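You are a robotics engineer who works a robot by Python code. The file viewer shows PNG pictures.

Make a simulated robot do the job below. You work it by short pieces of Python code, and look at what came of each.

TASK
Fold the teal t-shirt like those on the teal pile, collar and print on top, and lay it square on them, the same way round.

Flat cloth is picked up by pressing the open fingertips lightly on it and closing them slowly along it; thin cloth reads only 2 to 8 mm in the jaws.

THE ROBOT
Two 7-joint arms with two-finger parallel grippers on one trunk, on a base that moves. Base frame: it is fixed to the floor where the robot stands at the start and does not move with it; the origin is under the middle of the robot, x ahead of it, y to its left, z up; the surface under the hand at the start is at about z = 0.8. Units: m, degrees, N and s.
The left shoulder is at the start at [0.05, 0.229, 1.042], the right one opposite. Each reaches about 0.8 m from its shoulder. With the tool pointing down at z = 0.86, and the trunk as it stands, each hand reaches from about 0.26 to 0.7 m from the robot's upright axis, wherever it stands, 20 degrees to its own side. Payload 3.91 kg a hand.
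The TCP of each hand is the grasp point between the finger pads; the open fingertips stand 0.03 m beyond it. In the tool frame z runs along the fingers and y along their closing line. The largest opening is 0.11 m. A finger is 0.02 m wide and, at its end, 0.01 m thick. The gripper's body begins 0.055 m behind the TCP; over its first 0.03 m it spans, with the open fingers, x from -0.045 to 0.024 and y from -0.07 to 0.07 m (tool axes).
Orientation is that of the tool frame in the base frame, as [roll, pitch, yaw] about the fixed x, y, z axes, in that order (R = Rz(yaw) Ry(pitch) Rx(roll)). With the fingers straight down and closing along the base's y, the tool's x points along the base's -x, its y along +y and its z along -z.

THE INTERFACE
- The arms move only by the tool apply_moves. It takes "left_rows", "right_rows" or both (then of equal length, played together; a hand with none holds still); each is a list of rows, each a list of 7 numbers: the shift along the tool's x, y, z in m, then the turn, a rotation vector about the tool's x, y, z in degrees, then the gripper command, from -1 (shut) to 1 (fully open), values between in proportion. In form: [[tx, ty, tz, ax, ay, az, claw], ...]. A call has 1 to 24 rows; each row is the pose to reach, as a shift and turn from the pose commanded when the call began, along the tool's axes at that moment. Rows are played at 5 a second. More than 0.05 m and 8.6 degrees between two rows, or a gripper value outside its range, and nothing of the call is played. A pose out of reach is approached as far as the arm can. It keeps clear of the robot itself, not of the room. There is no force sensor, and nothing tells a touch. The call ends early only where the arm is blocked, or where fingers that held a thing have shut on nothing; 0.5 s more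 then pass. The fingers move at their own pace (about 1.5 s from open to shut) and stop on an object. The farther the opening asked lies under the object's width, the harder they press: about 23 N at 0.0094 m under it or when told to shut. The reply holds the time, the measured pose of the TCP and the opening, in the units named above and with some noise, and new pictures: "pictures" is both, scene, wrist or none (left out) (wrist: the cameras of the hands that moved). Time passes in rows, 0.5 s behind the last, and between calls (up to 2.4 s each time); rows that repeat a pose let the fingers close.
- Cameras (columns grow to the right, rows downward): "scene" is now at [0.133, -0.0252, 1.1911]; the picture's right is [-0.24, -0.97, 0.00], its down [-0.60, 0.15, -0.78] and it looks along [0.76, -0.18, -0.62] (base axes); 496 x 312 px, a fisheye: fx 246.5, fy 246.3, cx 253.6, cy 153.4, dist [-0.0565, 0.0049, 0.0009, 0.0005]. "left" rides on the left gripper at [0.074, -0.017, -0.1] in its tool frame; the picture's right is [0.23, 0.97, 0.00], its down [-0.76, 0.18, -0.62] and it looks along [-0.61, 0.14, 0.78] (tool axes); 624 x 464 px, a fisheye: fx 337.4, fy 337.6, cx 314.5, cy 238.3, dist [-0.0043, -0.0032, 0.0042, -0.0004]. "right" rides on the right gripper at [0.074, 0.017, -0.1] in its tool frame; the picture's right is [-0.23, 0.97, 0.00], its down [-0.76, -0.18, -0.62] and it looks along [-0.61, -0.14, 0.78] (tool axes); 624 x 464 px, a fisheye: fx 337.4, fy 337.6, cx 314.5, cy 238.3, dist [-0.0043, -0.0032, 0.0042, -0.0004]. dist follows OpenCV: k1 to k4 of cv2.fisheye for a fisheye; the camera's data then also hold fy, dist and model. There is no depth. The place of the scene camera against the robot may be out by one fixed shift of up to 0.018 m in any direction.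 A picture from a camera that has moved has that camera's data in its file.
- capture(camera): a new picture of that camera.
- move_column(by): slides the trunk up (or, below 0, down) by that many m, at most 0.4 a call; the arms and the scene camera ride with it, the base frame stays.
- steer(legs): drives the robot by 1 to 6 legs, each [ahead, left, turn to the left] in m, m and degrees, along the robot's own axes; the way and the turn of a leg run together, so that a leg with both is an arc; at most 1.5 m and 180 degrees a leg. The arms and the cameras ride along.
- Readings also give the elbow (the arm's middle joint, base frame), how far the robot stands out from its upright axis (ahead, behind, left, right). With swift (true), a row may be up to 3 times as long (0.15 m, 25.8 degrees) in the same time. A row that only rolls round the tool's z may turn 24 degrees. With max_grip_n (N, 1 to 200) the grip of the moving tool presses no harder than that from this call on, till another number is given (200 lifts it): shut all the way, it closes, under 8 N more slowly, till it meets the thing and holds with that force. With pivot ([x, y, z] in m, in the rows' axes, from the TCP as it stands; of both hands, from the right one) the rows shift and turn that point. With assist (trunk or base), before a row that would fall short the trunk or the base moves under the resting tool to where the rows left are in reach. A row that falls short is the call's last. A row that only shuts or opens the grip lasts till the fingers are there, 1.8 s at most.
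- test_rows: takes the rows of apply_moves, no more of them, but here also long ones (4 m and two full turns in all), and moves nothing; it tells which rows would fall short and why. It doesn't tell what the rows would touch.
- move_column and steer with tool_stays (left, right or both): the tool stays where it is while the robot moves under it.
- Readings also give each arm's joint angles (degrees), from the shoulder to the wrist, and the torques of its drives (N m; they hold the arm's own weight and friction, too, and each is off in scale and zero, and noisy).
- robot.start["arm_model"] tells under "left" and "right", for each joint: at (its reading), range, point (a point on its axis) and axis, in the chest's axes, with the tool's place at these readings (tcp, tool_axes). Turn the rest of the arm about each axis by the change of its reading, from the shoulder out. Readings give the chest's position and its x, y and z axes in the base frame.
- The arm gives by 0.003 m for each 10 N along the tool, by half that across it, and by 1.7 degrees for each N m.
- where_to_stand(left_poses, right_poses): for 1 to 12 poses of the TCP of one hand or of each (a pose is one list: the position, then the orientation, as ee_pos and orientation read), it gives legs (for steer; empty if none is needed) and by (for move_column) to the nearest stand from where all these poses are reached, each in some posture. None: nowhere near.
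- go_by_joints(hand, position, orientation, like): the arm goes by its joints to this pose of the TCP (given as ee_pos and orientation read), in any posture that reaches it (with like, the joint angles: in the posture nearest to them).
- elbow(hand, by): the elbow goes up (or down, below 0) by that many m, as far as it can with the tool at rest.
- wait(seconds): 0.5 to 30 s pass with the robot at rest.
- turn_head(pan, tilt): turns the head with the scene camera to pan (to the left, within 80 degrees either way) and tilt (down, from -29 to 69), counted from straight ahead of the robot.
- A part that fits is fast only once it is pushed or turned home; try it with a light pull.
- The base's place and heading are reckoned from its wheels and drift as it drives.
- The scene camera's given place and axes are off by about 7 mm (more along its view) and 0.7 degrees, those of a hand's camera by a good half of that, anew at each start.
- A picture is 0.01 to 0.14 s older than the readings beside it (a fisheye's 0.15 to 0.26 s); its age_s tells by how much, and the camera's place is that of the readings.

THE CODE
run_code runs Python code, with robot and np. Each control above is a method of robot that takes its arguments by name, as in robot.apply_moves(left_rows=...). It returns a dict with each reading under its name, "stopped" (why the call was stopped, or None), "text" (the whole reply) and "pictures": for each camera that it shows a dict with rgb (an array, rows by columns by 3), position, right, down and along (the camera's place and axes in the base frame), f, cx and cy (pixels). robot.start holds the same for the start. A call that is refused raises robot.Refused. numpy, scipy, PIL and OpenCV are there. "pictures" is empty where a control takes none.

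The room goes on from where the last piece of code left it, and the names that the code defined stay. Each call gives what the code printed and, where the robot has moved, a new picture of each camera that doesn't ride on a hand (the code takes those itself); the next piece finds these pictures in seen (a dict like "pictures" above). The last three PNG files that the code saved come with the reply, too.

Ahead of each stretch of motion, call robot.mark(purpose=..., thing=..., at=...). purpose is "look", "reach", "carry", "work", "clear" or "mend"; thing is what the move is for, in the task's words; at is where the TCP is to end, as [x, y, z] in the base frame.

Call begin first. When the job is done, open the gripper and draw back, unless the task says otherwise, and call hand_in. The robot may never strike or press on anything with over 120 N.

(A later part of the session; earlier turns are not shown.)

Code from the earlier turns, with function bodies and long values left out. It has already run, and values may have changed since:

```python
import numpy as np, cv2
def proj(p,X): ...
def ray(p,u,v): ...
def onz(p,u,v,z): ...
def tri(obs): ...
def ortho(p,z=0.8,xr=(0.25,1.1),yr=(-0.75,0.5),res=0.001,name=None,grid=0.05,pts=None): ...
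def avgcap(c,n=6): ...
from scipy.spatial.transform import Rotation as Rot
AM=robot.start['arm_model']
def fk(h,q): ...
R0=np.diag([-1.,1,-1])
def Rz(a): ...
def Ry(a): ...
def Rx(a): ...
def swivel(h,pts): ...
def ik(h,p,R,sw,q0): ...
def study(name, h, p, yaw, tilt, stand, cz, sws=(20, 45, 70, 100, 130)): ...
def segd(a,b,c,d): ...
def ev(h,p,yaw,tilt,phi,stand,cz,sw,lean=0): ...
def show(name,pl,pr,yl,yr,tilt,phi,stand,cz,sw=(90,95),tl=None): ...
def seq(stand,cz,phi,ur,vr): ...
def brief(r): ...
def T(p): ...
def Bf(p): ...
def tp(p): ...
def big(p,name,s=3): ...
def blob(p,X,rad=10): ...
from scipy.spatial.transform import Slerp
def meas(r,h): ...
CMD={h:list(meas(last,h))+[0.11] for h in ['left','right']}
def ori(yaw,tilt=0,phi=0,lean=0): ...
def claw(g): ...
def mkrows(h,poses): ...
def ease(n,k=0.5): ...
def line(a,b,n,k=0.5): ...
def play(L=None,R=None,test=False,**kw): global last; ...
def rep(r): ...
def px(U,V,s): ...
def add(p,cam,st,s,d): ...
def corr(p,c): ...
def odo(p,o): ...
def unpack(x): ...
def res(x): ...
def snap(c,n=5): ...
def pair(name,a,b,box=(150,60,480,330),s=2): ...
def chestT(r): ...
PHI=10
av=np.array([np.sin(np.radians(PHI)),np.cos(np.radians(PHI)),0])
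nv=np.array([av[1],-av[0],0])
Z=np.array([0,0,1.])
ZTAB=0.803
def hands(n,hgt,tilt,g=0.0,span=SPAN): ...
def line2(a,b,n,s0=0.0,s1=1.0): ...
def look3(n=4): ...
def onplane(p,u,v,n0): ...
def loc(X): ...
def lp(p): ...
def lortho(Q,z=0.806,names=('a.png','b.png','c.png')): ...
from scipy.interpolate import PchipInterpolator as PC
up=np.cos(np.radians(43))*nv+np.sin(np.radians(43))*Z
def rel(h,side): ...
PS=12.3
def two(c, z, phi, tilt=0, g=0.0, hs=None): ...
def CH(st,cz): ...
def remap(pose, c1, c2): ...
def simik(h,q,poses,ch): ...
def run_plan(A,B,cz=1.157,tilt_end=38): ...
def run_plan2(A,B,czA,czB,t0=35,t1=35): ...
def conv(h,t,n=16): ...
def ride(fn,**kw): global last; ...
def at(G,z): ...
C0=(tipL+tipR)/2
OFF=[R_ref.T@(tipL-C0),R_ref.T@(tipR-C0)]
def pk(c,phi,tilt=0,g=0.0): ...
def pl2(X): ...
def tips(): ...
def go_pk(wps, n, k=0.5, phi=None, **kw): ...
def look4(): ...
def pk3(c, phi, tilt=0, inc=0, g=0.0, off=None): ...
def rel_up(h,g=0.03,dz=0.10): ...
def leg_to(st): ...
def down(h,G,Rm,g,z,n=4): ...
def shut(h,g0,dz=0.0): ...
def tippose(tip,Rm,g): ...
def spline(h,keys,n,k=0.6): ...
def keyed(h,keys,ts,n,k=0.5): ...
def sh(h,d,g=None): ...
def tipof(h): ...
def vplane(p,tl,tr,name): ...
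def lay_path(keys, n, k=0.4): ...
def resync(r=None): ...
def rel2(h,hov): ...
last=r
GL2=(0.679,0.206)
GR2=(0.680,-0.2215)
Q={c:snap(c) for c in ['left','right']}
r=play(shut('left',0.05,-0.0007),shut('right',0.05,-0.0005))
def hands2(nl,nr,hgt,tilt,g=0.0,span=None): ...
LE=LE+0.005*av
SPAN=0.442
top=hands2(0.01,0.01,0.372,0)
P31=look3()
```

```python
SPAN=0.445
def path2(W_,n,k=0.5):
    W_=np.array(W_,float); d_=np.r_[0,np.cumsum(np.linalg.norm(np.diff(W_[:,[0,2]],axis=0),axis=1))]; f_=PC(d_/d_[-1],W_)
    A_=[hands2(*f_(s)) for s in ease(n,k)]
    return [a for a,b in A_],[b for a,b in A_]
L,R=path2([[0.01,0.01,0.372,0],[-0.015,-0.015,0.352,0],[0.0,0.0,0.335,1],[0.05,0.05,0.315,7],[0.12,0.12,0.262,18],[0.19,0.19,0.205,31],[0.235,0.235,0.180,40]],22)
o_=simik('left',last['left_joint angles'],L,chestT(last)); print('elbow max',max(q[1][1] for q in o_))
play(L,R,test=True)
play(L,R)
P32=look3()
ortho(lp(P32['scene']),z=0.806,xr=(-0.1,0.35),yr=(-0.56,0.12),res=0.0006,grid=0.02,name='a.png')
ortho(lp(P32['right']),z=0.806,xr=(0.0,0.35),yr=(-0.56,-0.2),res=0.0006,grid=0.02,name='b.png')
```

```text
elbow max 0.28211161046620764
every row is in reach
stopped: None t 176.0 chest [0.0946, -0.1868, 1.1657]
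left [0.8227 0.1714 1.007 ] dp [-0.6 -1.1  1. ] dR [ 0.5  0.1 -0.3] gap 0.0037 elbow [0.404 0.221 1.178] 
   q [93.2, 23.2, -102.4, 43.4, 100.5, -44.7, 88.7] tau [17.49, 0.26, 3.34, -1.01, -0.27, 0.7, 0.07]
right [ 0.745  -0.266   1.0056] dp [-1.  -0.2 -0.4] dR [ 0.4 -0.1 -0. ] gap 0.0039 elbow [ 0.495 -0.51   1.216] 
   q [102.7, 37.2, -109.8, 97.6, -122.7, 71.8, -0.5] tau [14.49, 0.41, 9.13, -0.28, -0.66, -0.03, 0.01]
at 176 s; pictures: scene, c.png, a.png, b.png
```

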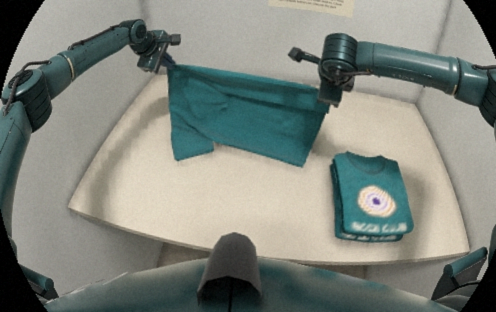

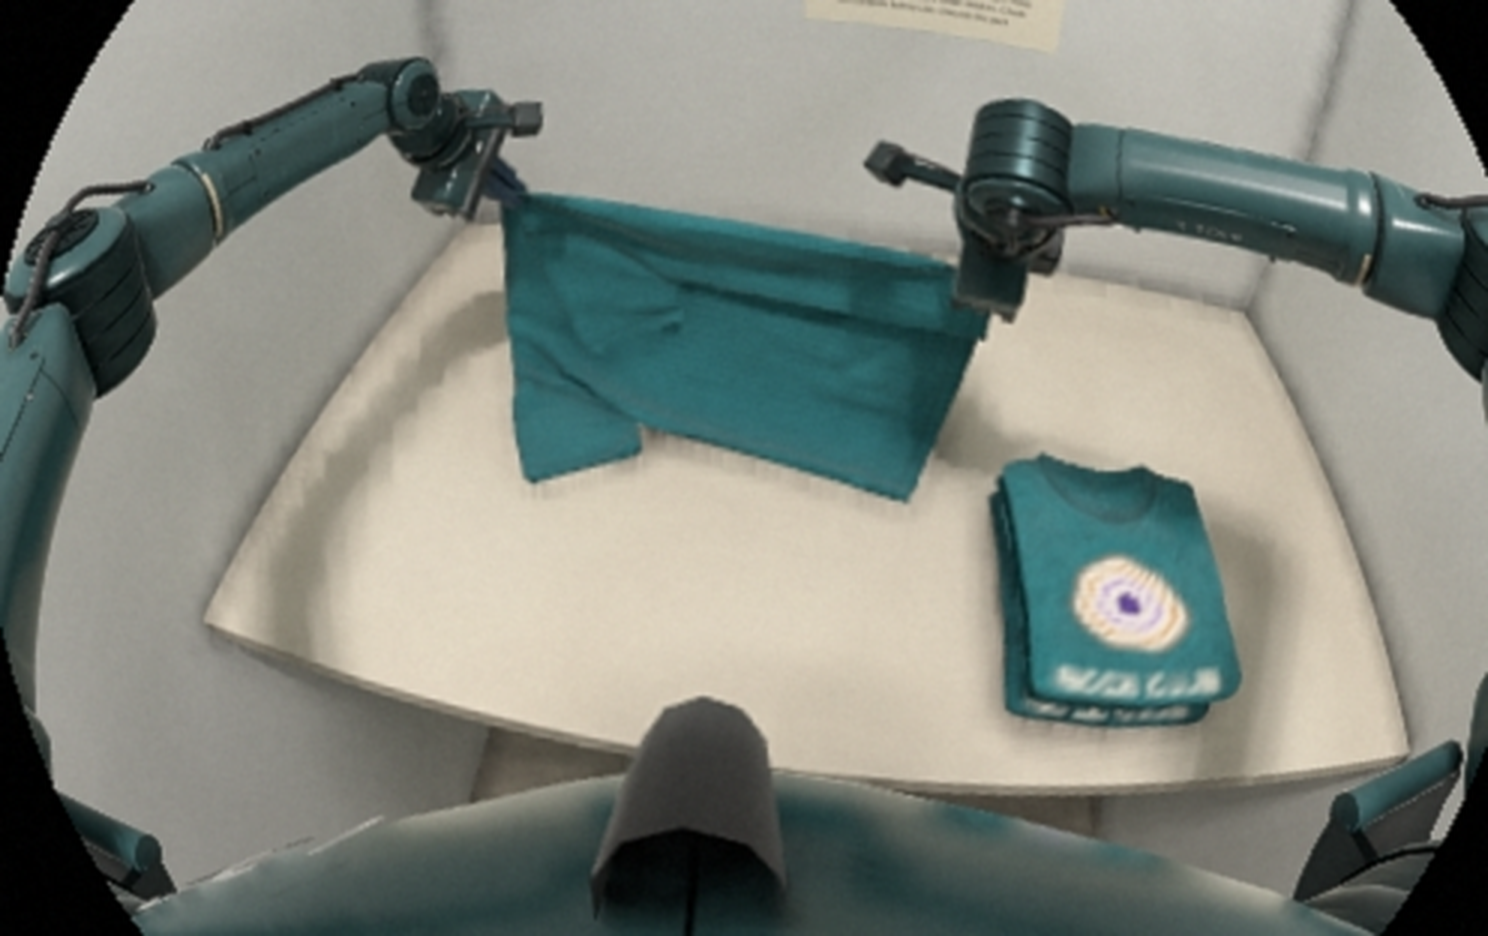

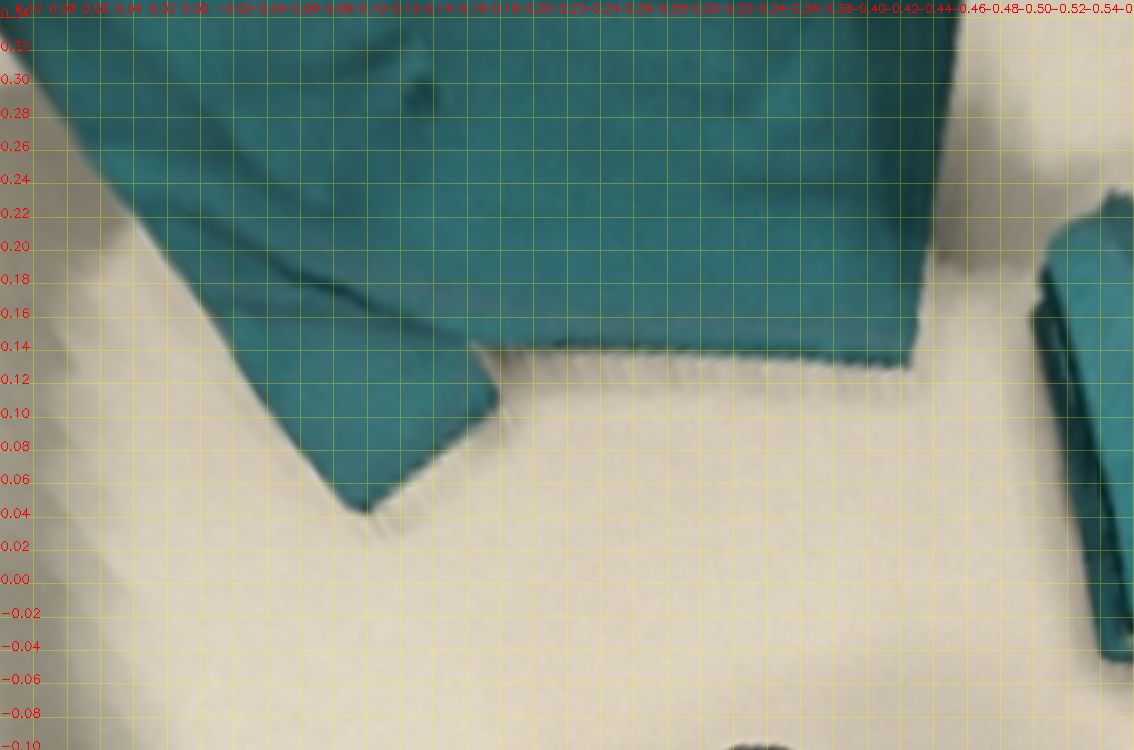

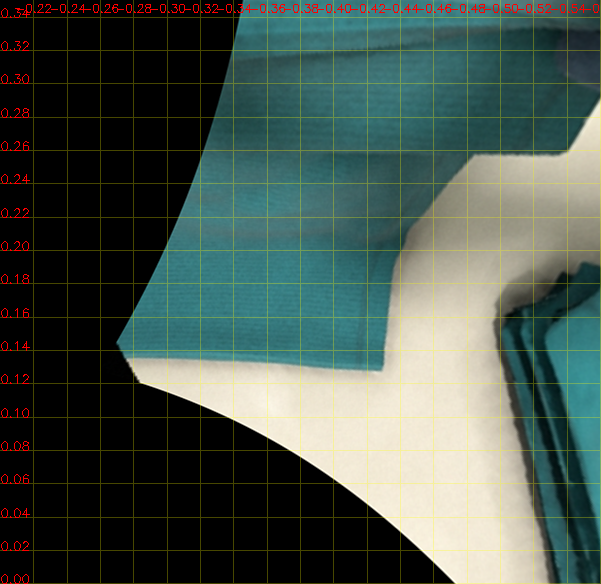

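```python
r=robot.elbow(hand='left',by=-0.10); last=r; rep(r)
L,R=path2([[0.235,0.235,0.180,40],[0.190,0.186,0.168,40],[0.145,0.138,0.131,41],[0.095,0.087,0.083,42],[0.056,0.048,0.043,43],[0.031,0.023,0.019,43]],20,0.6)
o_=simik('left',last['left_joint angles'],L,chestT(last)); print('elbow',[q[1].round(3) for q in o_[3::4]],o_[-1][0].round(0))
play(L,R,test=True)
if max(q[1][1] for q in o_)<0.295:
    robot.mark(purpose='work',thing='teal t-shirt, lay the front over the folded sides',at=list(Bf(L[-1][0])))
    play(L,R)
    P33=look3()
    ortho(lp(P33['scene']),z=0.815,xr=(-0.1,0.3),yr=(-0.56,0.12),res=0.0006,grid=0.02,name='c.png')
```

```text
stopped: None t 178.3 chest [0.0948, -0.1871, 1.1664]
left [0.8226 0.1715 1.0068] dp [-0.7 -1.   0.8] dR [ 0.5  0.  -0.3] gap 0.0037 elbow [0.41  0.186 1.085] 
   q [71.2, 15.1, -34.8, 43.5, 45.2, -66.5, 80.5] tau [17.42, 0.92, 2.4, 5.01, -0.12, 0.85, 0.03]
right [ 0.7449 -0.2659  1.006 ] dp [-1.1 -0.1  0. ] dR [ 0.4 -0.1 -0. ] gap 0.0039 elbow [ 0.495 -0.51   1.217] 
   q [102.7, 37.2, -109.9, 97.6, -122.6, 71.8, -0.5] tau [15.06, 0.38, 9.26, -0.36, -0.61, 0.06, -0.05]
elbow [array([0.381, 0.217, 1.051]), array([0.334, 0.246, 1.01 ]), array([0.279, 0.268, 0.979]), array([0.229, 0.281, 0.962]), array([0.199, 0.287, 0.958])] [ 22.  43. -26.  96.  46. -54.  93.]
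every row is in reach
stopped: None t 183.3 chest [0.0948, -0.1869, 1.1662]
left [0.6211 0.2096 0.8455] dp [-0.2  1.2  1.6] dR [ 0.6 -0.2 -0.2] gap 0.0037 elbow [0.199 0.285 0.954] 
   q [21.1, 42.5, -24.6, 96.6, 45.3, -55.2, 91.6] tau [9.39, 5.27, 4.45, 4.0, -0.22, 0.65, 0.02]
right [ 0.5351 -0.2274  0.8431] dp [-1.1  0.9 -0.8] dR [ 0.6 -0.3  0.2] gap 0.0039 elbow [ 0.514 -0.453  1.114] 
   q [81.7, 25.7, -122.7, 124.1, -151.8, 94.4, 44.2] tau [11.37, 0.66, 6.64, 2.14, -0.37, 0.61, -0.06]
at 183 s; pictures: scene, a.png, b.png, c.png
```

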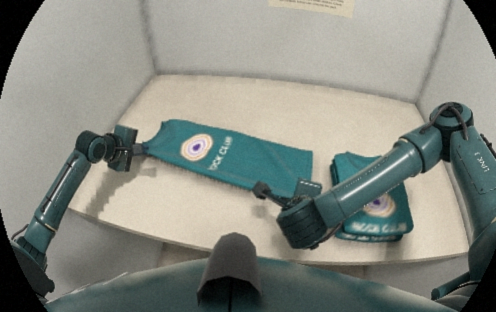

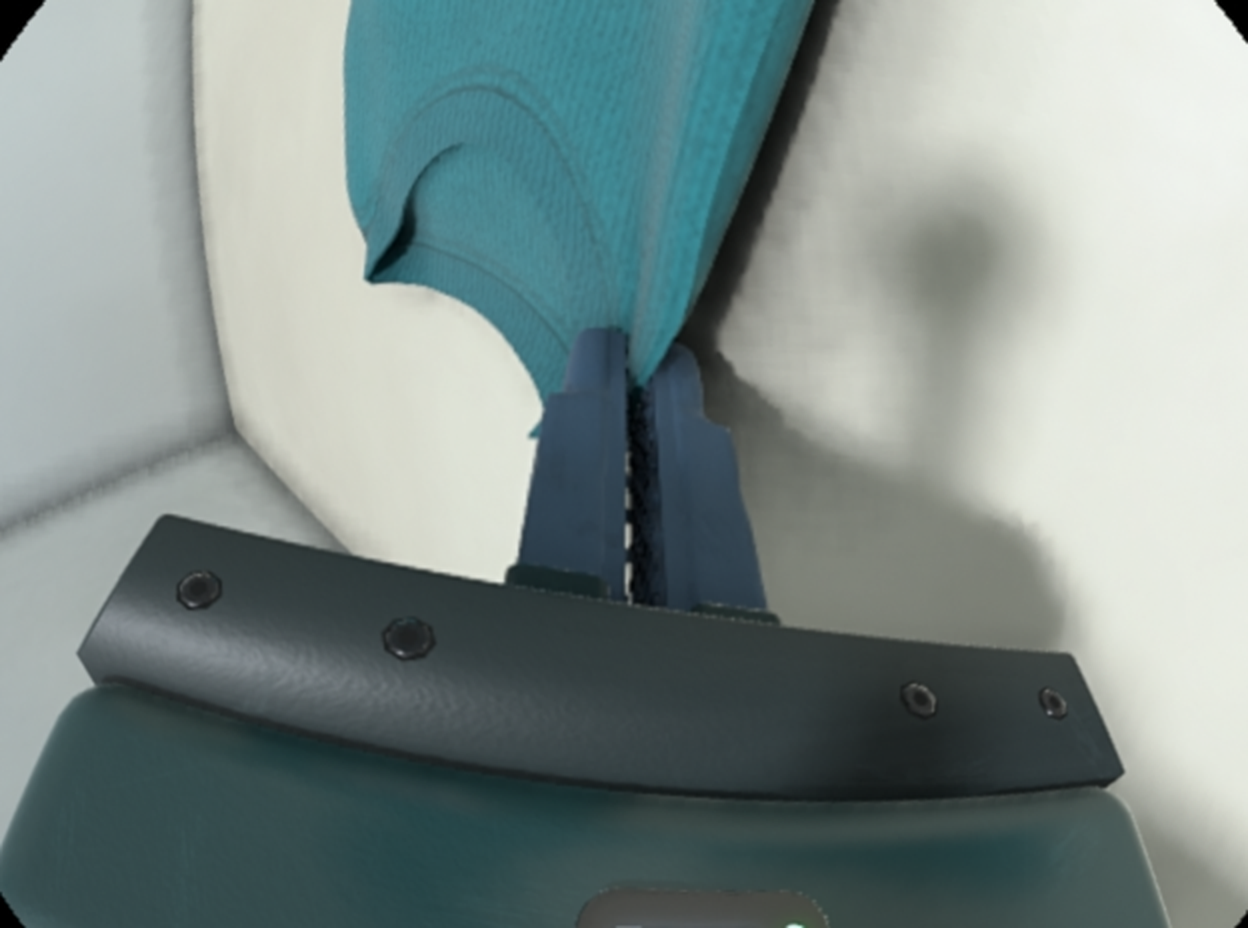

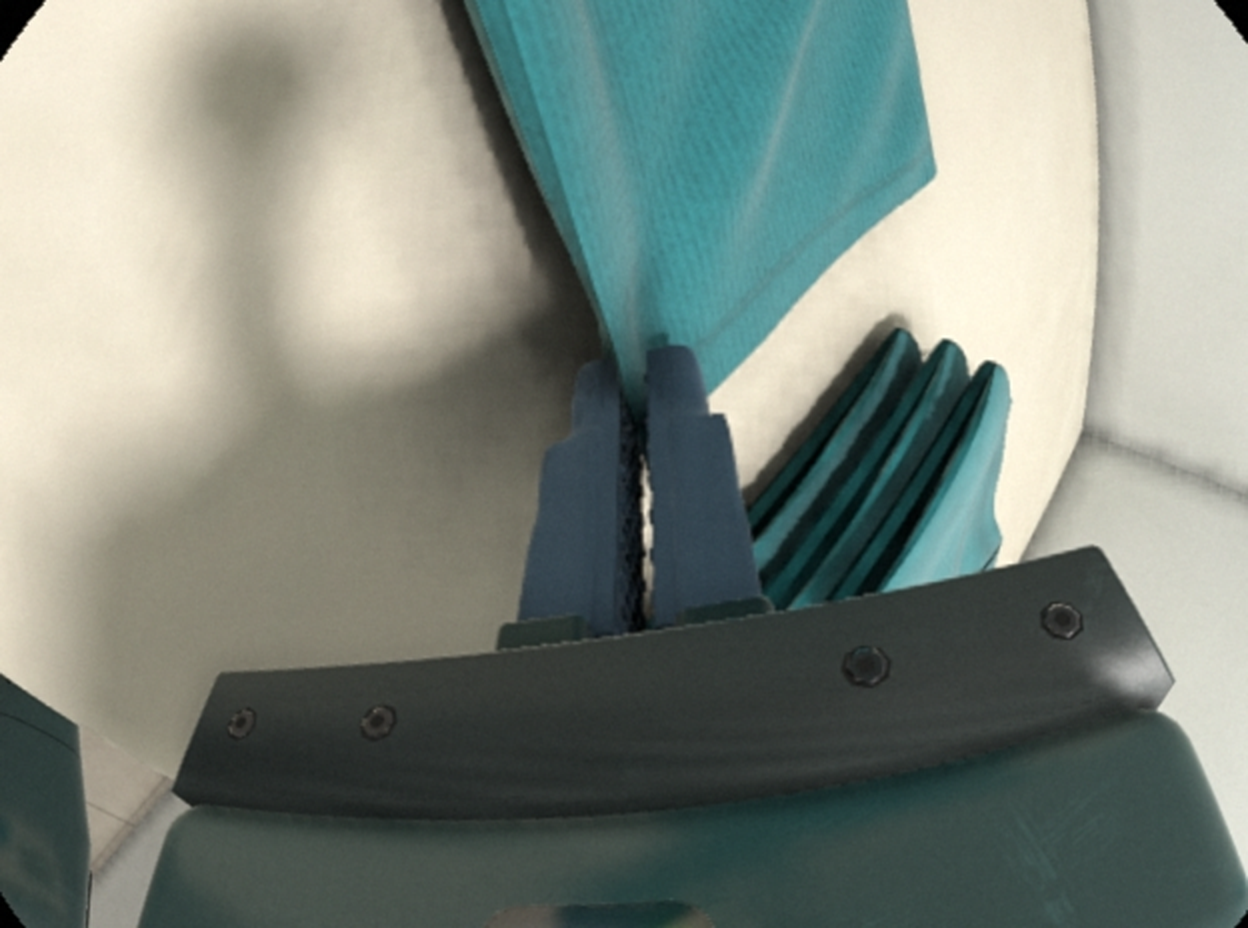

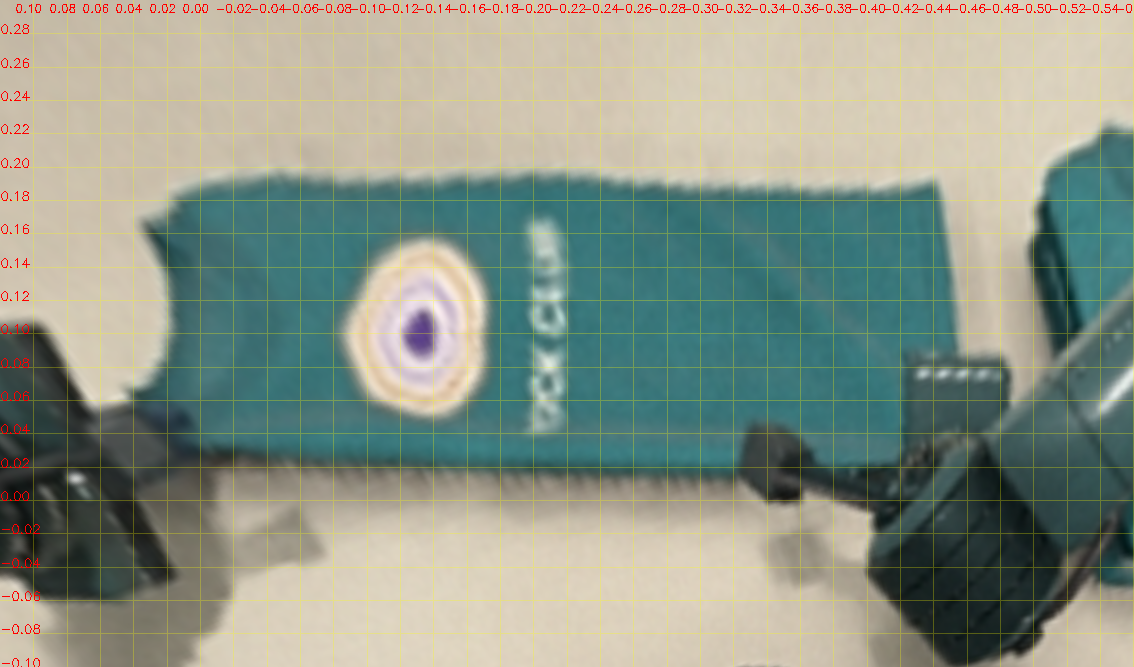

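```python
look3()
```

```text
at 183 s; pictures: a.png, b.png, c.png
```

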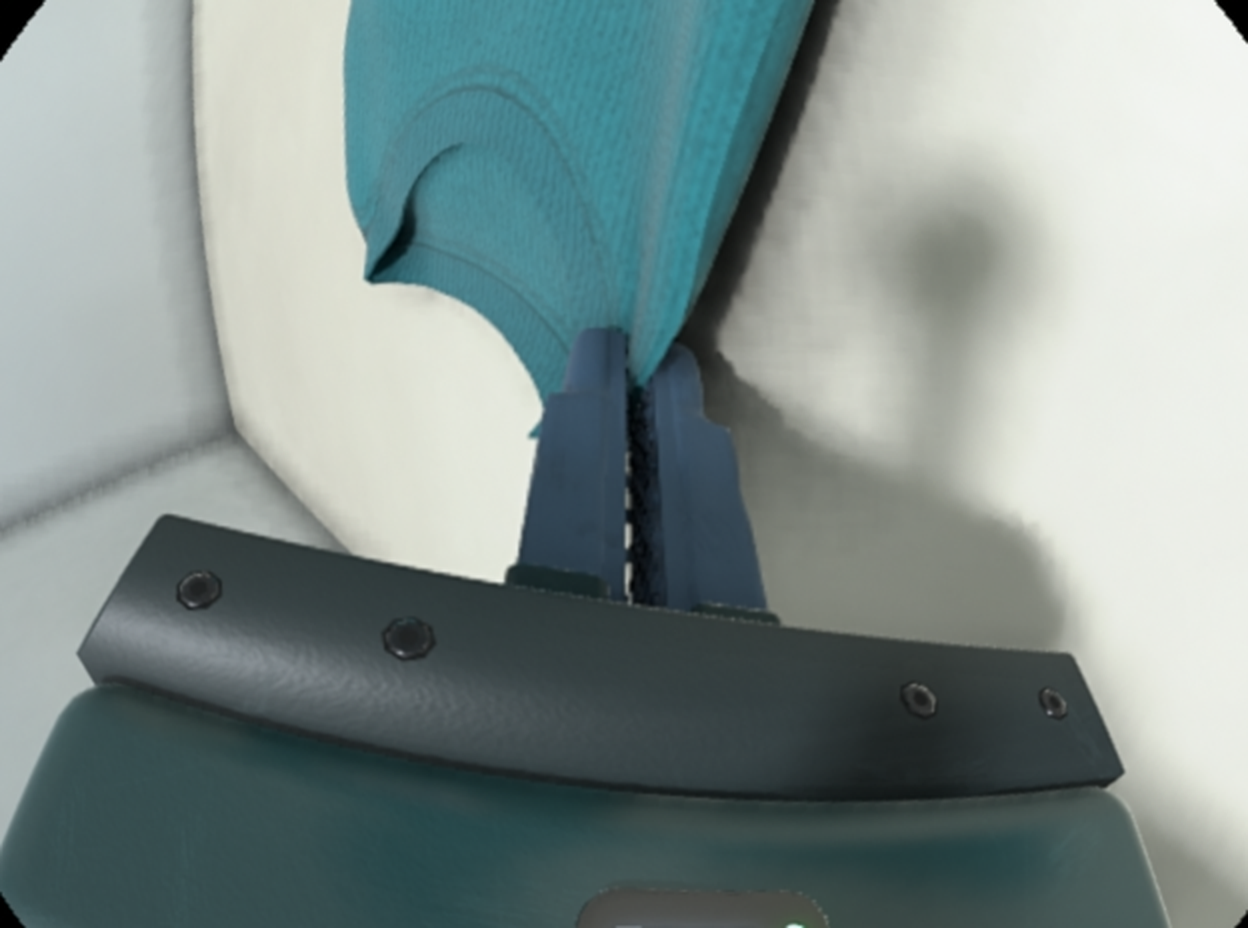

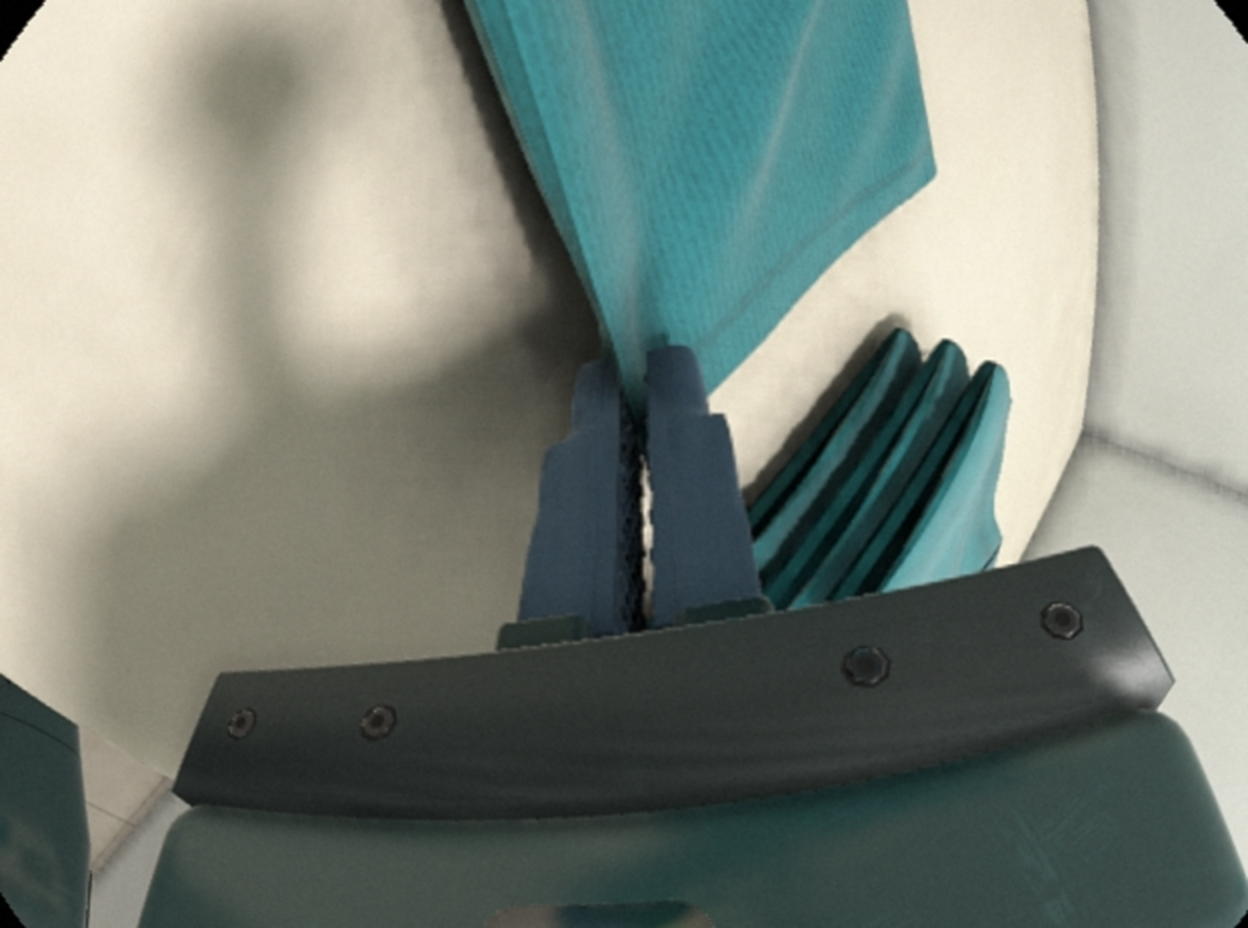

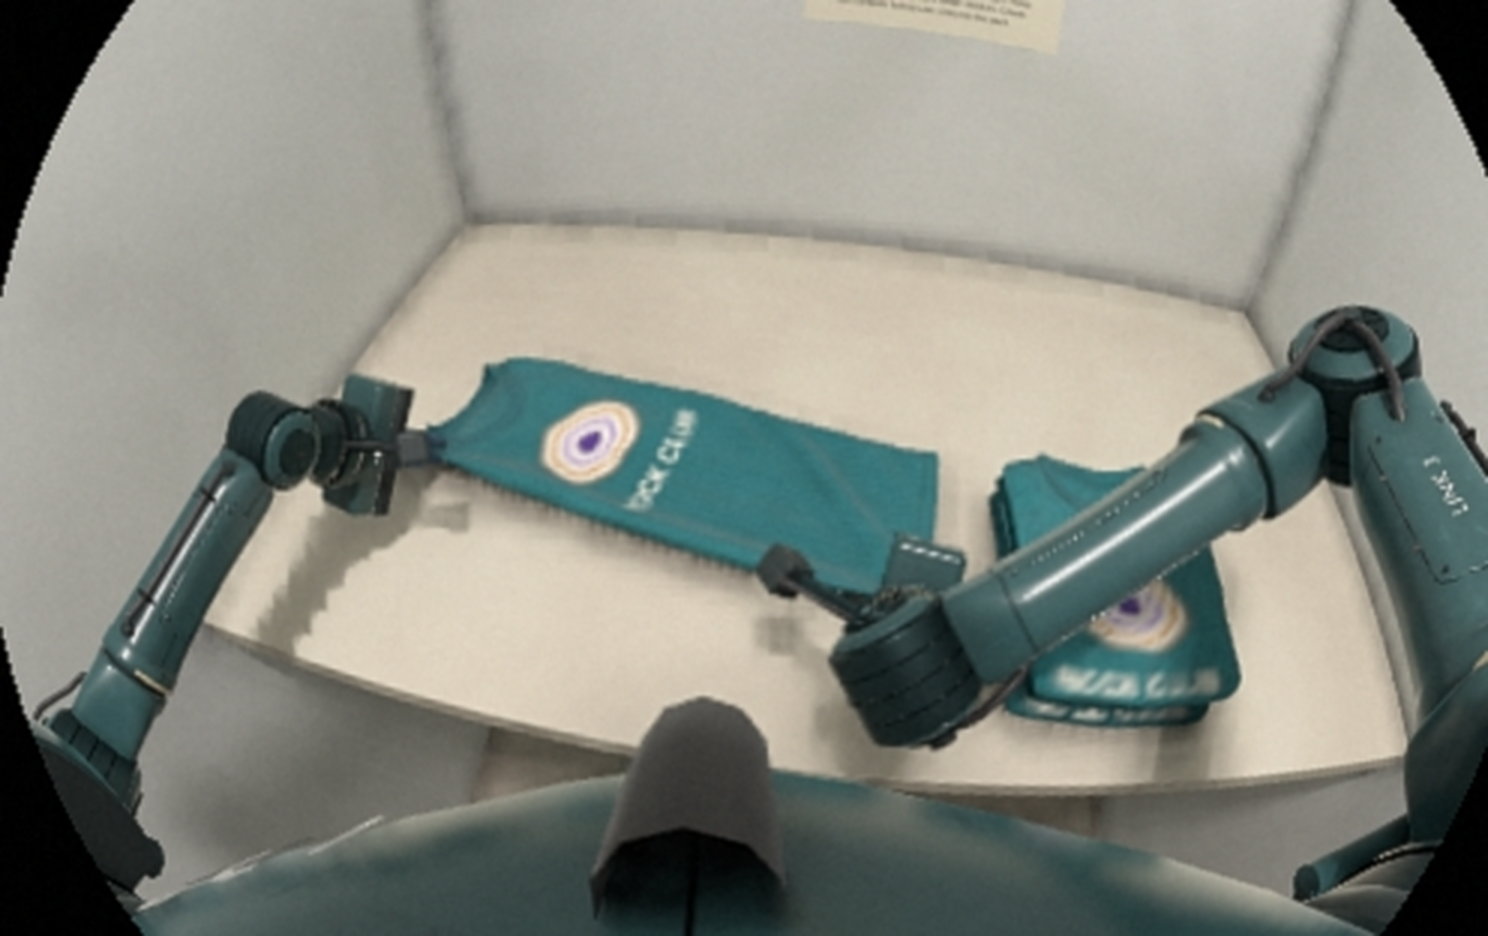

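```python
print(PHI,LE,nv,av,up,C0,PS,OFF)
def two2(c,z,phi,tilt=0,g=0.0,hs=0.047,lean=12):
    a=np.array([np.sin(np.radians(phi)),np.cos(np.radians(phi)),0]); n=np.array([a[1],-a[0],0]); out=[]
    for sg,yaw in ((-1,0),(1,-180)):
        Rm=Rz(-phi)@Rx(tilt)@Ry(sg*lean)@Rz(yaw)@R0; tip=np.array([c[0],c[1],z])+sg*hs*n
        out.append((tip-0.03*Rm[:,2],Rm,g))
    return out
print([k for k in last.keys()])
print(last['text'])
```

```text
10 [0.61086824 0.20992404 0.803     ] [ 0.98480775 -0.17364818  0.        ] [0.17364818 0.98480775 0.        ] [ 0.7202428  -0.12699824  0.68199836] [ 0.66192904 -0.02829819  0.80785   ] 12.3 [array([-0.07535891, -0.00502834, -0.00065   ]), array([0.07535891, 0.00502834, 0.00065   ])]
['stopped', 'text', 'time_s', 'left_ee_pos', 'left_orientation', 'left_finger_gap', 'left_joint angles', 'left_joint torques', 'left_elbow', 'right_ee_pos', 'right_orientation', 'right_finger_gap', 'right_joint angles', 'right_joint torques', 'right_elbow', "left joints allow a turn about the tool's z of", "right joints allow a turn about the tool's z of", 'trunk travel left (down, up)', 'robot x, y, heading', 'stands out', 'chest position', 'chest axes', 'head pan, tilt', 'pictures']
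time_s: 183.3
left_ee_pos: [0.6481, 0.0986, 0.8455]
left_orientation: [-136.9, 0.6, -111.2]
left_finger_gap: 0.0037
left_joint angles: [21.1, 42.5, -24.6, 96.6, 45.3, -55.2, 91.6]
left_joint torques: [9.39, 5.27, 4.45, 4.0, -0.22, 0.65, 0.02]
left_elbow: [0.2454, 0.246, 0.954]
right_ee_pos: [0.4875, -0.3169, 0.8431]
right_orientation: [136.8, -0.6, 69.2]
right_finger_gap: 0.0039
right_joint angles: [81.7, 25.7, -122.7, 124.1, -151.8, 94.4, 44.2]
right_joint torques: [11.37, 0.66, 6.64, 2.14, -0.37, 0.61, -0.06]
right_elbow: [0.4271, -0.535, 1.114]
left joints allow a turn about the tool's z of: [360.0, -140.0]
right joints allow a turn about the tool's z of: [140.0, -240.0]
trunk travel left (down, up): [-0.387, 0.116]
robot x, y, heading: [0.0915, -0.1829, 0.2]
stands out: [0.58, 0.3, 0.51, 0.42]
chest position: [0.0948, -0.1869, 1.1662]
chest axes: [[1.0, 0.0022, -0.0001], [-0.0022, 1.0, 0.0], [0.0001, 0.0, 1.0]]
head pan, tilt: [-2.0, 48.0]
at 183 s; pictures: none, as the robot has not moved
```

```python
def rel2(h,side,yaw1):
    p,Rm,_=CMD[h]; out=[]
    for g,k in [(0.012,0.004),(0.020,0.008),(0.020,0.0085)]: out.append((p+k*up,Rm,g))
    p1=out[-1][0]
    for dn,dz in [(0.006,0.0),(0.017,0.001),(0.028,0.005),(0.036,0.016)]: out.append((p1-dn*nv+dz*Z,Rm,0.020))
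    p2=out[-1][0]; R2=ori(yaw1,22,PHI+1)
    out+=line(out[-1],(p2+0.10*Z+0.005*nv+side*av,R2,0.05),6,0.5)
    return out
MID2=LE+0.102*nv-0.218*av; print(MID2)
RL=rel2('left',-0.05,75); RR=rel2('right',0.02,-105)
c0=chestT(last)
def run3(A,B,czA,czB,hs,lean,t0=35,t1=35,verbose=True):
    cA=CH(A,czA); cB=CH(B,czB)
    for i,(h,RS) in enumerate([('left',RL),('right',RR)]):
        q=last[h+'_joint angles']; log=[]
        o=simik(h,q,RS,c0); log.append(('rel',o[-1]))
        hov=two2(MID2,0.90,PHI,0,0.06,hs,lean)[i]; g=two2(MID2,0.805,PHI,0,0.06,hs,lean)[i]; up_=two2(MID2-[0.01,0,0],1.12-(czB-czA),PHI+10,0,0,hs,lean)[i]
        o=simik(h,o[-1][0],line(RS[-1],remap(hov,cA,c0),14),c0); log.append(('hov0',o[-1])); print('   max elbow v',max(x[1][1] for x in o).round(3),min(x[1][1] for x in o).round(3))
        o=simik(h,o[-1][0],line(hov,g,2),cA); log.append(('hov',o[0])); log.append(('g',o[-1]))
        o=simik(h,o[-1][0],line(g,up_,6),cA); log.append(('up',o[-1]))
        p0=two2((0.71,-0.404),1.10,88.5,t0,0,hs,lean)[i]; p1=two2((0.59,-0.406),0.98,88.5,(t0+t1)/2,0,hs,lean)[i]; p2=two2((0.48,-0.408),0.875,88.5,t1,0,hs,lean)[i]; p3=two2((0.44,-0.408),0.89,88.5,t1,0,hs,lean)[i]
        o=simik(h,o[-1][0],line(remap(up_,cA,cB),p0,8),cB); log.append(('p0',o[-1]))
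        for nm,a,b in [('p1',p0,p1),('p2',p1,p2),('p3',p2,p3)]:
            o=simik(h,o[-1][0],line(a,b,4),cB); log.append((nm,o[-1]))
        for nm,(q,E,sw,e) in log: print(' ',h,'%-5s'%nm,q.round(0),E.round(2),round(sw),'err %.3f'%e)
        print('  ride',remap(up_,cA,cB)[0].round(2))
run3((0.16,-0.15,22),(0.08,-0.11,-23),1.166,1.275,0.047,12)
print(AM['left']['range'],AM['right']['range'])
```

```text
[ 0.67346333 -0.02247617  0.803     ]
   max elbow v 0.293 0.13
  left rel   [ 45.  43. -33. 106.  55. -96.  92.] [0.28 0.3  1.01] 52 err 0.000
  left hov0  [ 64.   6. -67.  86.  54. -97.  37.] [0.41 0.13 1.04] 58 err 0.000
  left hov   [ 60.   6. -69.  84.  51. -92.  36.] [0.37 0.2  1.02] 58 err 0.000
  left g     [ 57.   6. -72.  80.  48. -86.  35.] [0.36 0.19 1.  ] 58 err 0.000
  left up    [  75.    6.  -59.   88.   65. -107.   29.] [0.39 0.21 1.09] 58 err 0.000
  left p0    [ 82.   6. -75.  63.  45. -79. -14.] [ 0.5  -0.03  1.24] 74 err 0.000
  left p1    [ 69.   7. -85.  83.  32. -84.   8.] [ 0.49 -0.02  1.16] 74 err 0.000
  left p2    [ 56.   0. -95.  84.  20. -85.  23.] [ 0.44 -0.04  1.1 ] 69 err 0.000
  left p3    [ 55.  -2. -96.  89.  19. -92.  26.] [ 0.44 -0.05  1.1 ] 67 err 0.000
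  ride [ 0.5  -0.33  1.15]
   max elbow v -0.39 -0.482
  right rel   [  90.   32.  -95.  128. -113.   96.   42.] [ 0.51 -0.48  1.17] 93 err 0.000
  right hov0  [ 81.  15. -82.  53. -89.  93.  70.] [ 0.52 -0.39  1.12] 81 err 0.000
  right hov   [ 77.  13. -84.  49. -90.  89.  67.] [ 0.59 -0.28  1.1 ] 82 err 0.000
  right g     [ 73.  11. -85.  44. -92.  85.  64.] [ 0.58 -0.27  1.08] 82 err 0.000
  right up    [ 90.  19. -78.  61. -84. 102.  86.] [ 0.6  -0.31  1.17] 79 err 0.000
  right p0    [ 83.  15. -73.  47. -95.  61.  90.] [ 0.29 -0.52  1.25] 73 err 0.000
  right p1    [  68.   39.  -78.   85. -107.   49.  107.] [ 0.19 -0.6   1.18] 80 err 0.000
  right p2    [  53.   52.  -83.   99. -123.   36.  116.] [ 0.1  -0.62  1.15] 88 err 0.000
  right p3    [  51.   59.  -82.  109. -126.   36.  120.] [ 0.06 -0.63  1.17] 90 err 0.000
  ride [ 0.55 -0.42  1.15]
[[-66.0, 170.0], [-23.0, 147.0], [-147.0, 147.0], [2.0, 144.0], [-164.0, 164.0], [-115.0, 115.0], [-172.0, 172.0]] [[-66.0, 170.0], [-23.0, 147.0], [-147.0, 147.0], [2.0, 144.0], [-164.0, 164.0], [-115.0, 115.0], [-172.0, 172.0]]
at 183 s; pictures: none, as the robot has not moved
```

```python
SA=(0.16,-0.15,22); cA=CH(SA,c0[0][2])
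HS2=0.047; LEAN=12
def seq_release(h,i):
    p,Rm,_=CMD[h]; out=[]
    for g,k in [(0.012,0.004),(0.020,0.008),(0.020,0.0085)]: out.append((p+k*up,Rm,g))
    p1=out[-1][0]
    for dn,dz in [(0.006,0.0),(0.017,0.001),(0.028,0.005),(0.036,0.016)]: out.append((p1-dn*nv+dz*Z,Rm,0.020))
    a=out[-1]; b=remap(two2(MID2,0.92,PHI,0,0.06,HS2,LEAN)[i],cA,c0)
    sl=Slerp([0,1],Rot.from_matrix([a[1],b[1]]))
    n=17
    S=ease(n,0.45)
    for j,s in enumerate(S):
        t=(j+1)/n
        pz=a[0][2]+(b[0][2]-a[0][2])*(1-(1-t)**3)
        sx=s if h=='left' else s
        pp=a[0]+(b[0]-a[0])*sx; pp[2]=pz
        out.append((pp,sl(min(s,1)).as_matrix(),0.02+(0.06-0.02)*min(1,t*1.5)))
    return out
SL=seq_release('left',0); SR=seq_release('right',1)
for h,S in (('left',SL),('right',SR)):
    o=simik(h,last[h+'_joint angles'],S,c0)
    print(h,[round(x[1][1],3) for x in o])
    print('  tipz',[round((p+0.03*R[:,2])[2],3) for p,R,g in S])
    print('  step',max(np.linalg.norm(S[i+1][0]-S[i][0]) for i in range(len(S)-1)).round(3),max(np.degrees(Rot.from_matrix(S[i+1][1]@S[i][1].T).magnitude()) for i in range(len(S)-1)).round(1))
r=play(SL,SR,test=True)
```

```text
left [np.float64(0.283), np.float64(0.283), np.float64(0.282), np.float64(0.285), np.float64(0.29), np.float64(0.295), np.float64(0.301), np.float64(0.303), np.float64(0.304), np.float64(0.303), np.float64(0.301), np.float64(0.296), np.float64(0.289), np.float64(0.281), np.float64(0.27), np.float64(0.257), np.float64(0.242), np.float64(0.226), np.float64(0.209), np.float64(0.191), np.float64(0.174), np.float64(0.158), np.float64(0.143), np.float64(0.13)]
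  tipz [np.float64(0.825), np.float64(0.827), np.float64(0.828), np.float64(0.828), np.float64(0.829), np.float64(0.833), np.float64(0.844), np.float64(0.857), np.float64(0.869), np.float64(0.88), np.float64(0.888), np.float64(0.896), np.float64(0.902), np.float64(0.907), np.float64(0.911), np.float64(0.914), np.float64(0.916), np.float64(0.918), np.float64(0.919), np.float64(0.92), np.float64(0.92), np.float64(0.92), np.float64(0.92), np.float64(0.92)]
  step 0.025 7.5
right [np.float64(-0.454), np.float64(-0.456), np.float64(-0.456), np.float64(-0.454), np.float64(-0.449), np.float64(-0.444), np.float64(-0.442), np.float64(-0.446), np.float64(-0.45), np.float64(-0.452), np.float64(-0.454), np.float64(-0.454), np.float64(-0.453), np.float64(-0.45), np.float64(-0.447), np.float64(-0.442), np.float64(-0.437), np.float64(-0.431), np.float64(-0.424), np.float64(-0.417), np.float64(-0.409), np.float64(-0.402), np.float64(-0.396), np.float64(-0.39)]
  tipz [np.float64(0.825), np.float64(0.827), np.float64(0.828), np.float64(0.828), np.float64(0.829), np.float64(0.833), np.float64(0.844), np.float64(0.857), np.float64(0.869), np.float64(0.879), np.float64(0.887), np.float64(0.894), np.float64(0.9), np.float64(0.905), np.float64(0.909), np.float64(0.912), np.float64(0.914), np.float64(0.916), np.float64(0.917), np.float64(0.918), np.float64(0.919), np.float64(0.919), np.float64(0.92), np.float64(0.92)]
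  step 0.016 8.1
every row is in reach
at 183 s; pictures: scene
```

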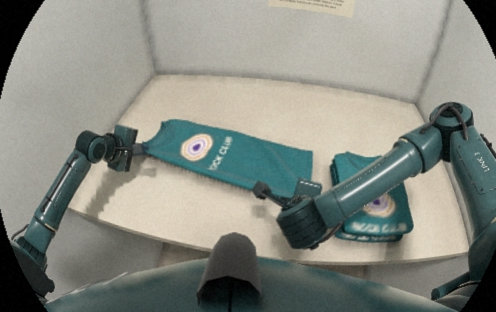

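```python
robot.mark(purpose='clear',thing='teal t-shirt',at=list(map(float,Bf(SL[6][0]))))
r=play(SL[:7],SR[:7])
Q=look3()
```

```text
stopped: None t 185.1 chest [0.0947, -0.1869, 1.1662]
left [0.5917 0.2148 0.8672] dp [-0.3  1.2  1.5] dR [ 0.6 -0.2 -0.2] gap 0.0197 elbow [0.172 0.301 0.966] 
   q [16.4, 47.6, -20.9, 104.6, 47.1, -57.0, 94.4] tau [8.38, 5.8, 4.58, 3.75, -0.05, 0.69, -0.02]
right [ 0.5065 -0.2227  0.8651] dp [-0.4  0.4 -0.6] dR [ 0.6 -0.3  0.2] gap 0.0204 elbow [ 0.516 -0.443  1.115] 
   q [81.8, 24.1, -120.4, 129.8, -149.4, 101.1, 46.6] tau [10.66, -0.27, 6.55, 2.24, -0.4, 0.63, -0.03]
at 185 s; pictures: scene, a.png, b.png, c.png
```

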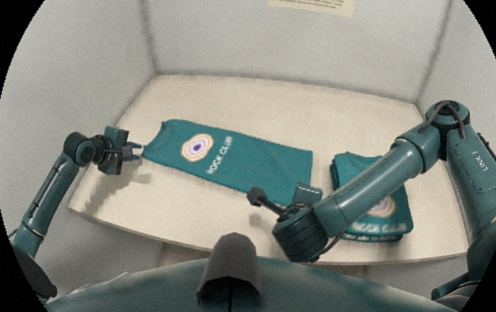

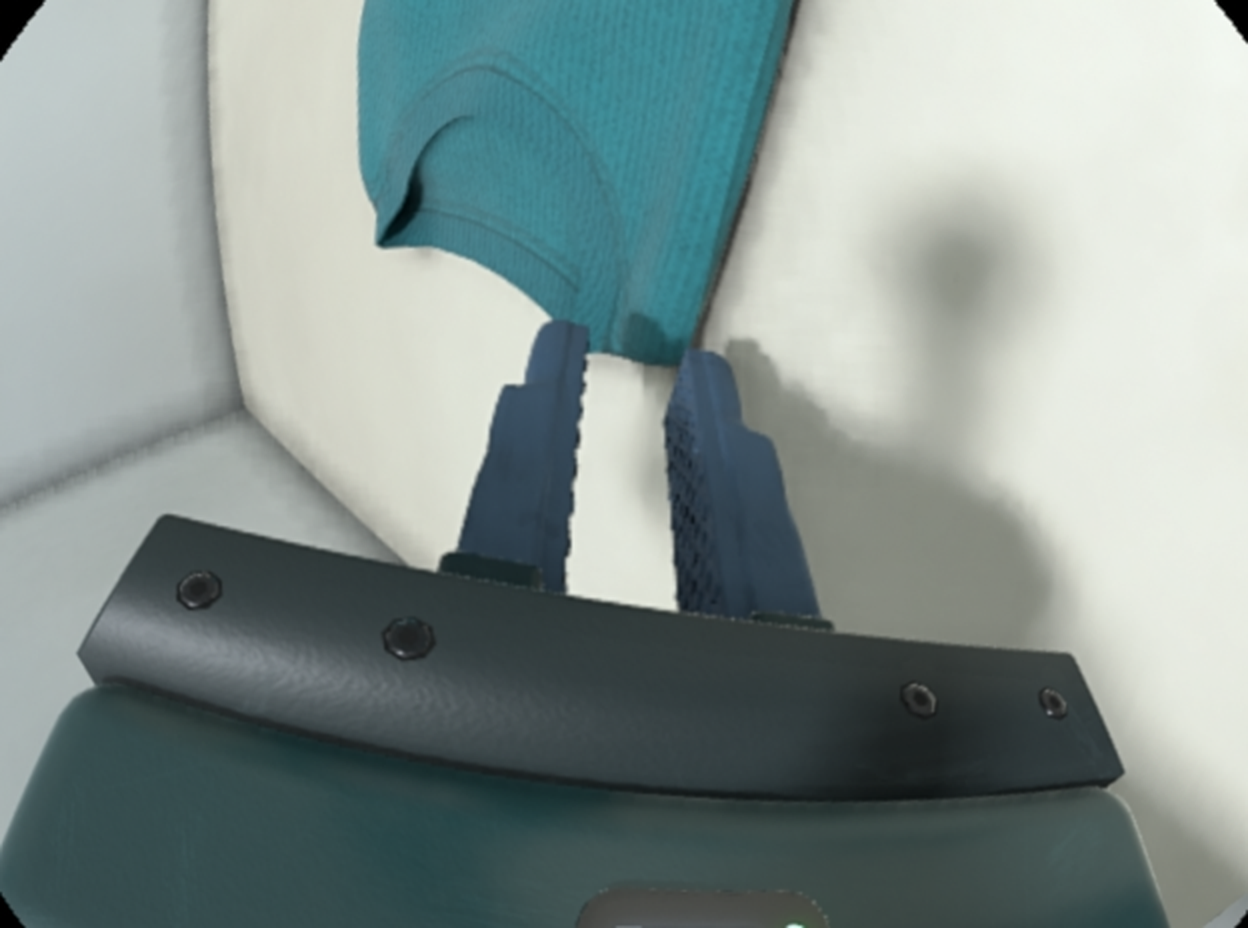

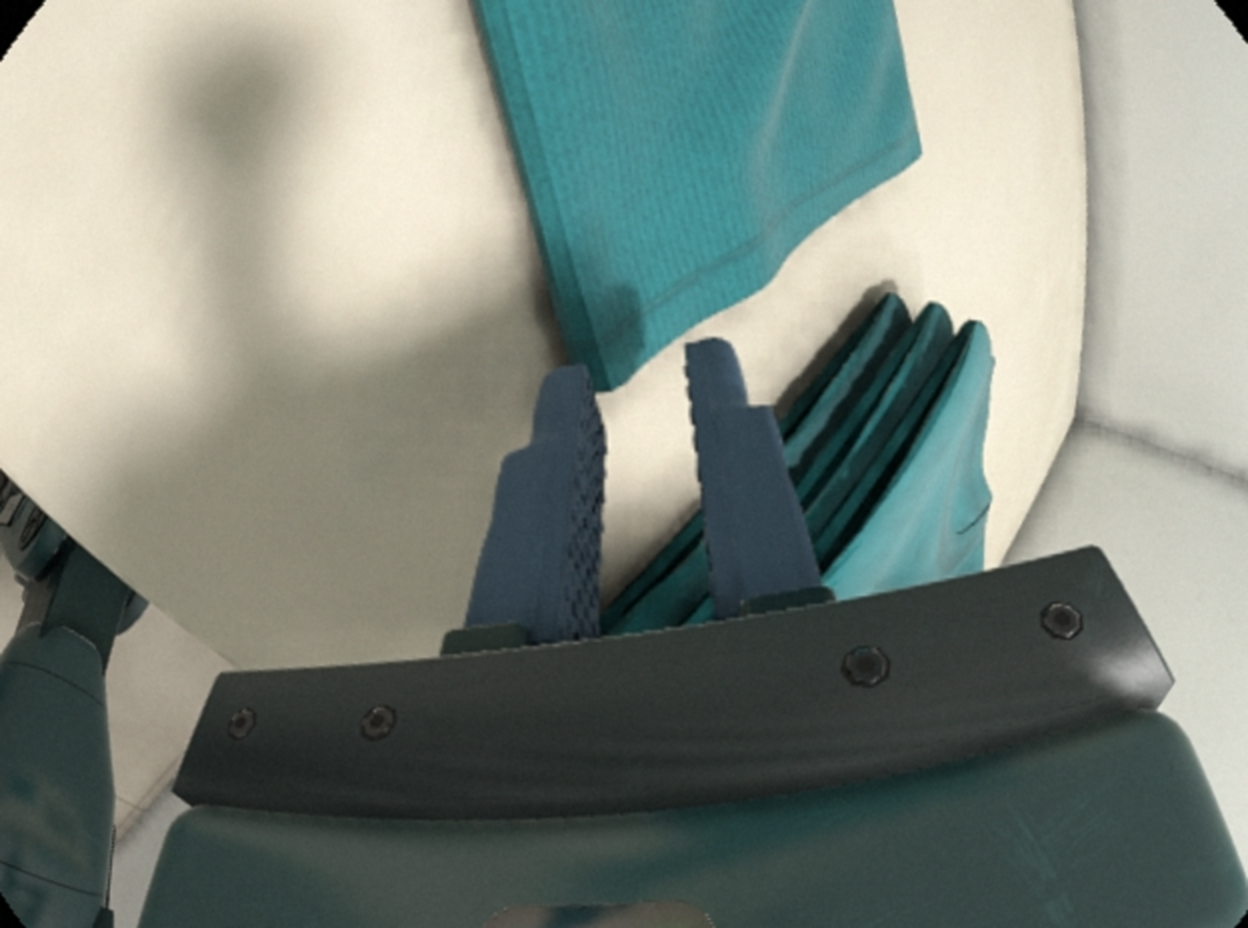

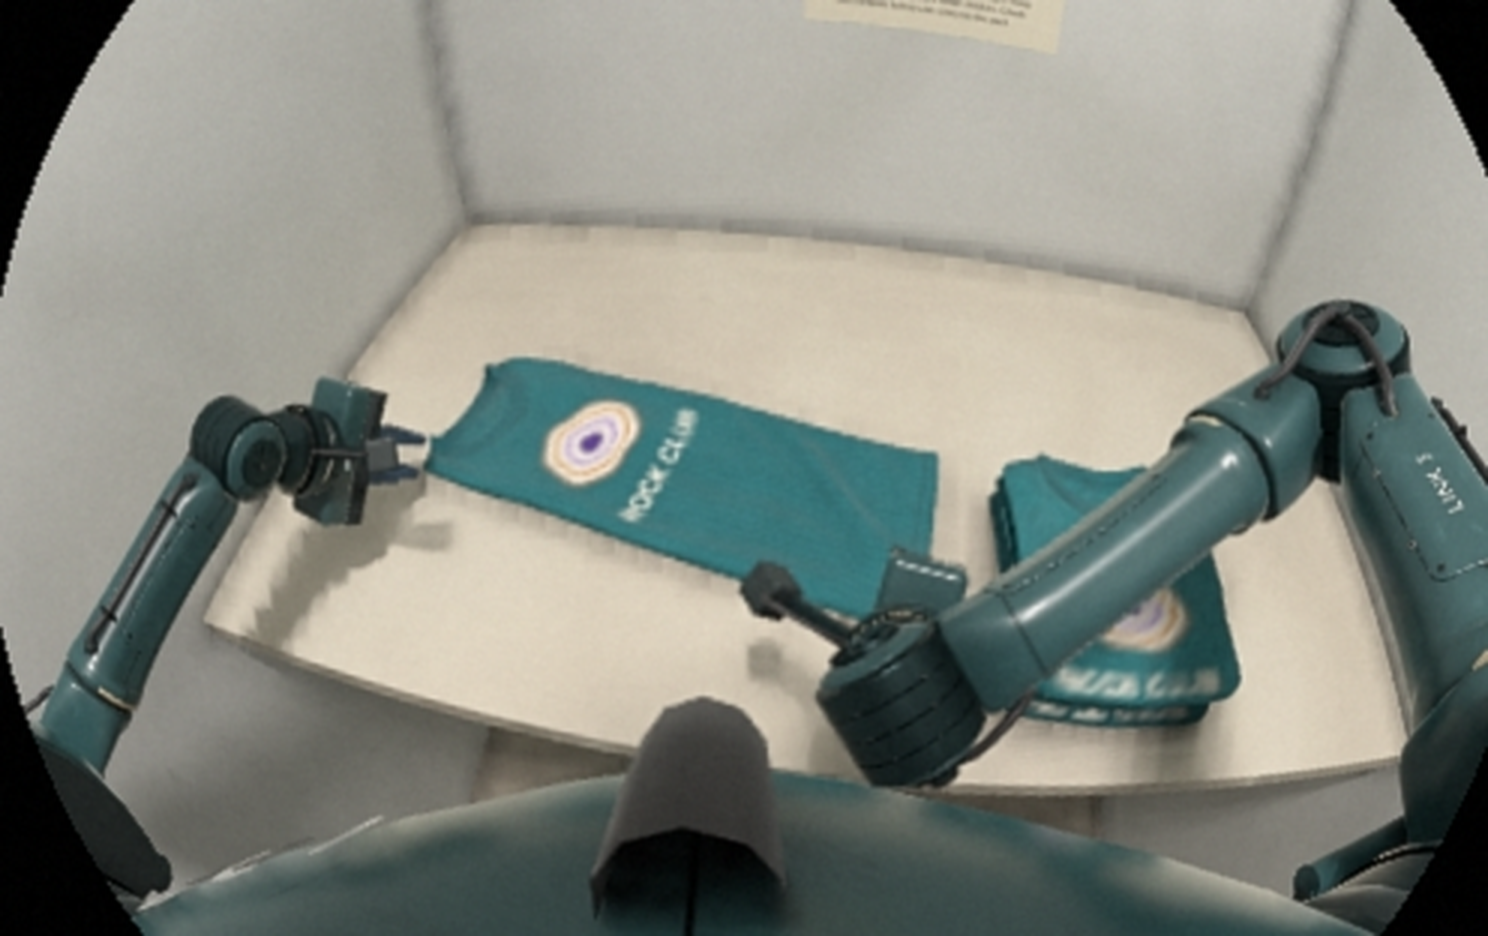

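```python
QS2=Q
ortho(lp(Q['scene']),0.808,(-0.08,0.30),(-0.55,0.12),0.0006,'a.png',0.05)
ortho(lp(Q['left']),0.808,(-0.08,0.30),(-0.30,0.12),0.0005,'b.png',0.05)
ortho(lp(Q['right']),0.808,(-0.08,0.30),(-0.55,-0.13),0.0005,'c.png',0.05);
```

```text
at 185 s; pictures: a.png, b.png, c.png
```

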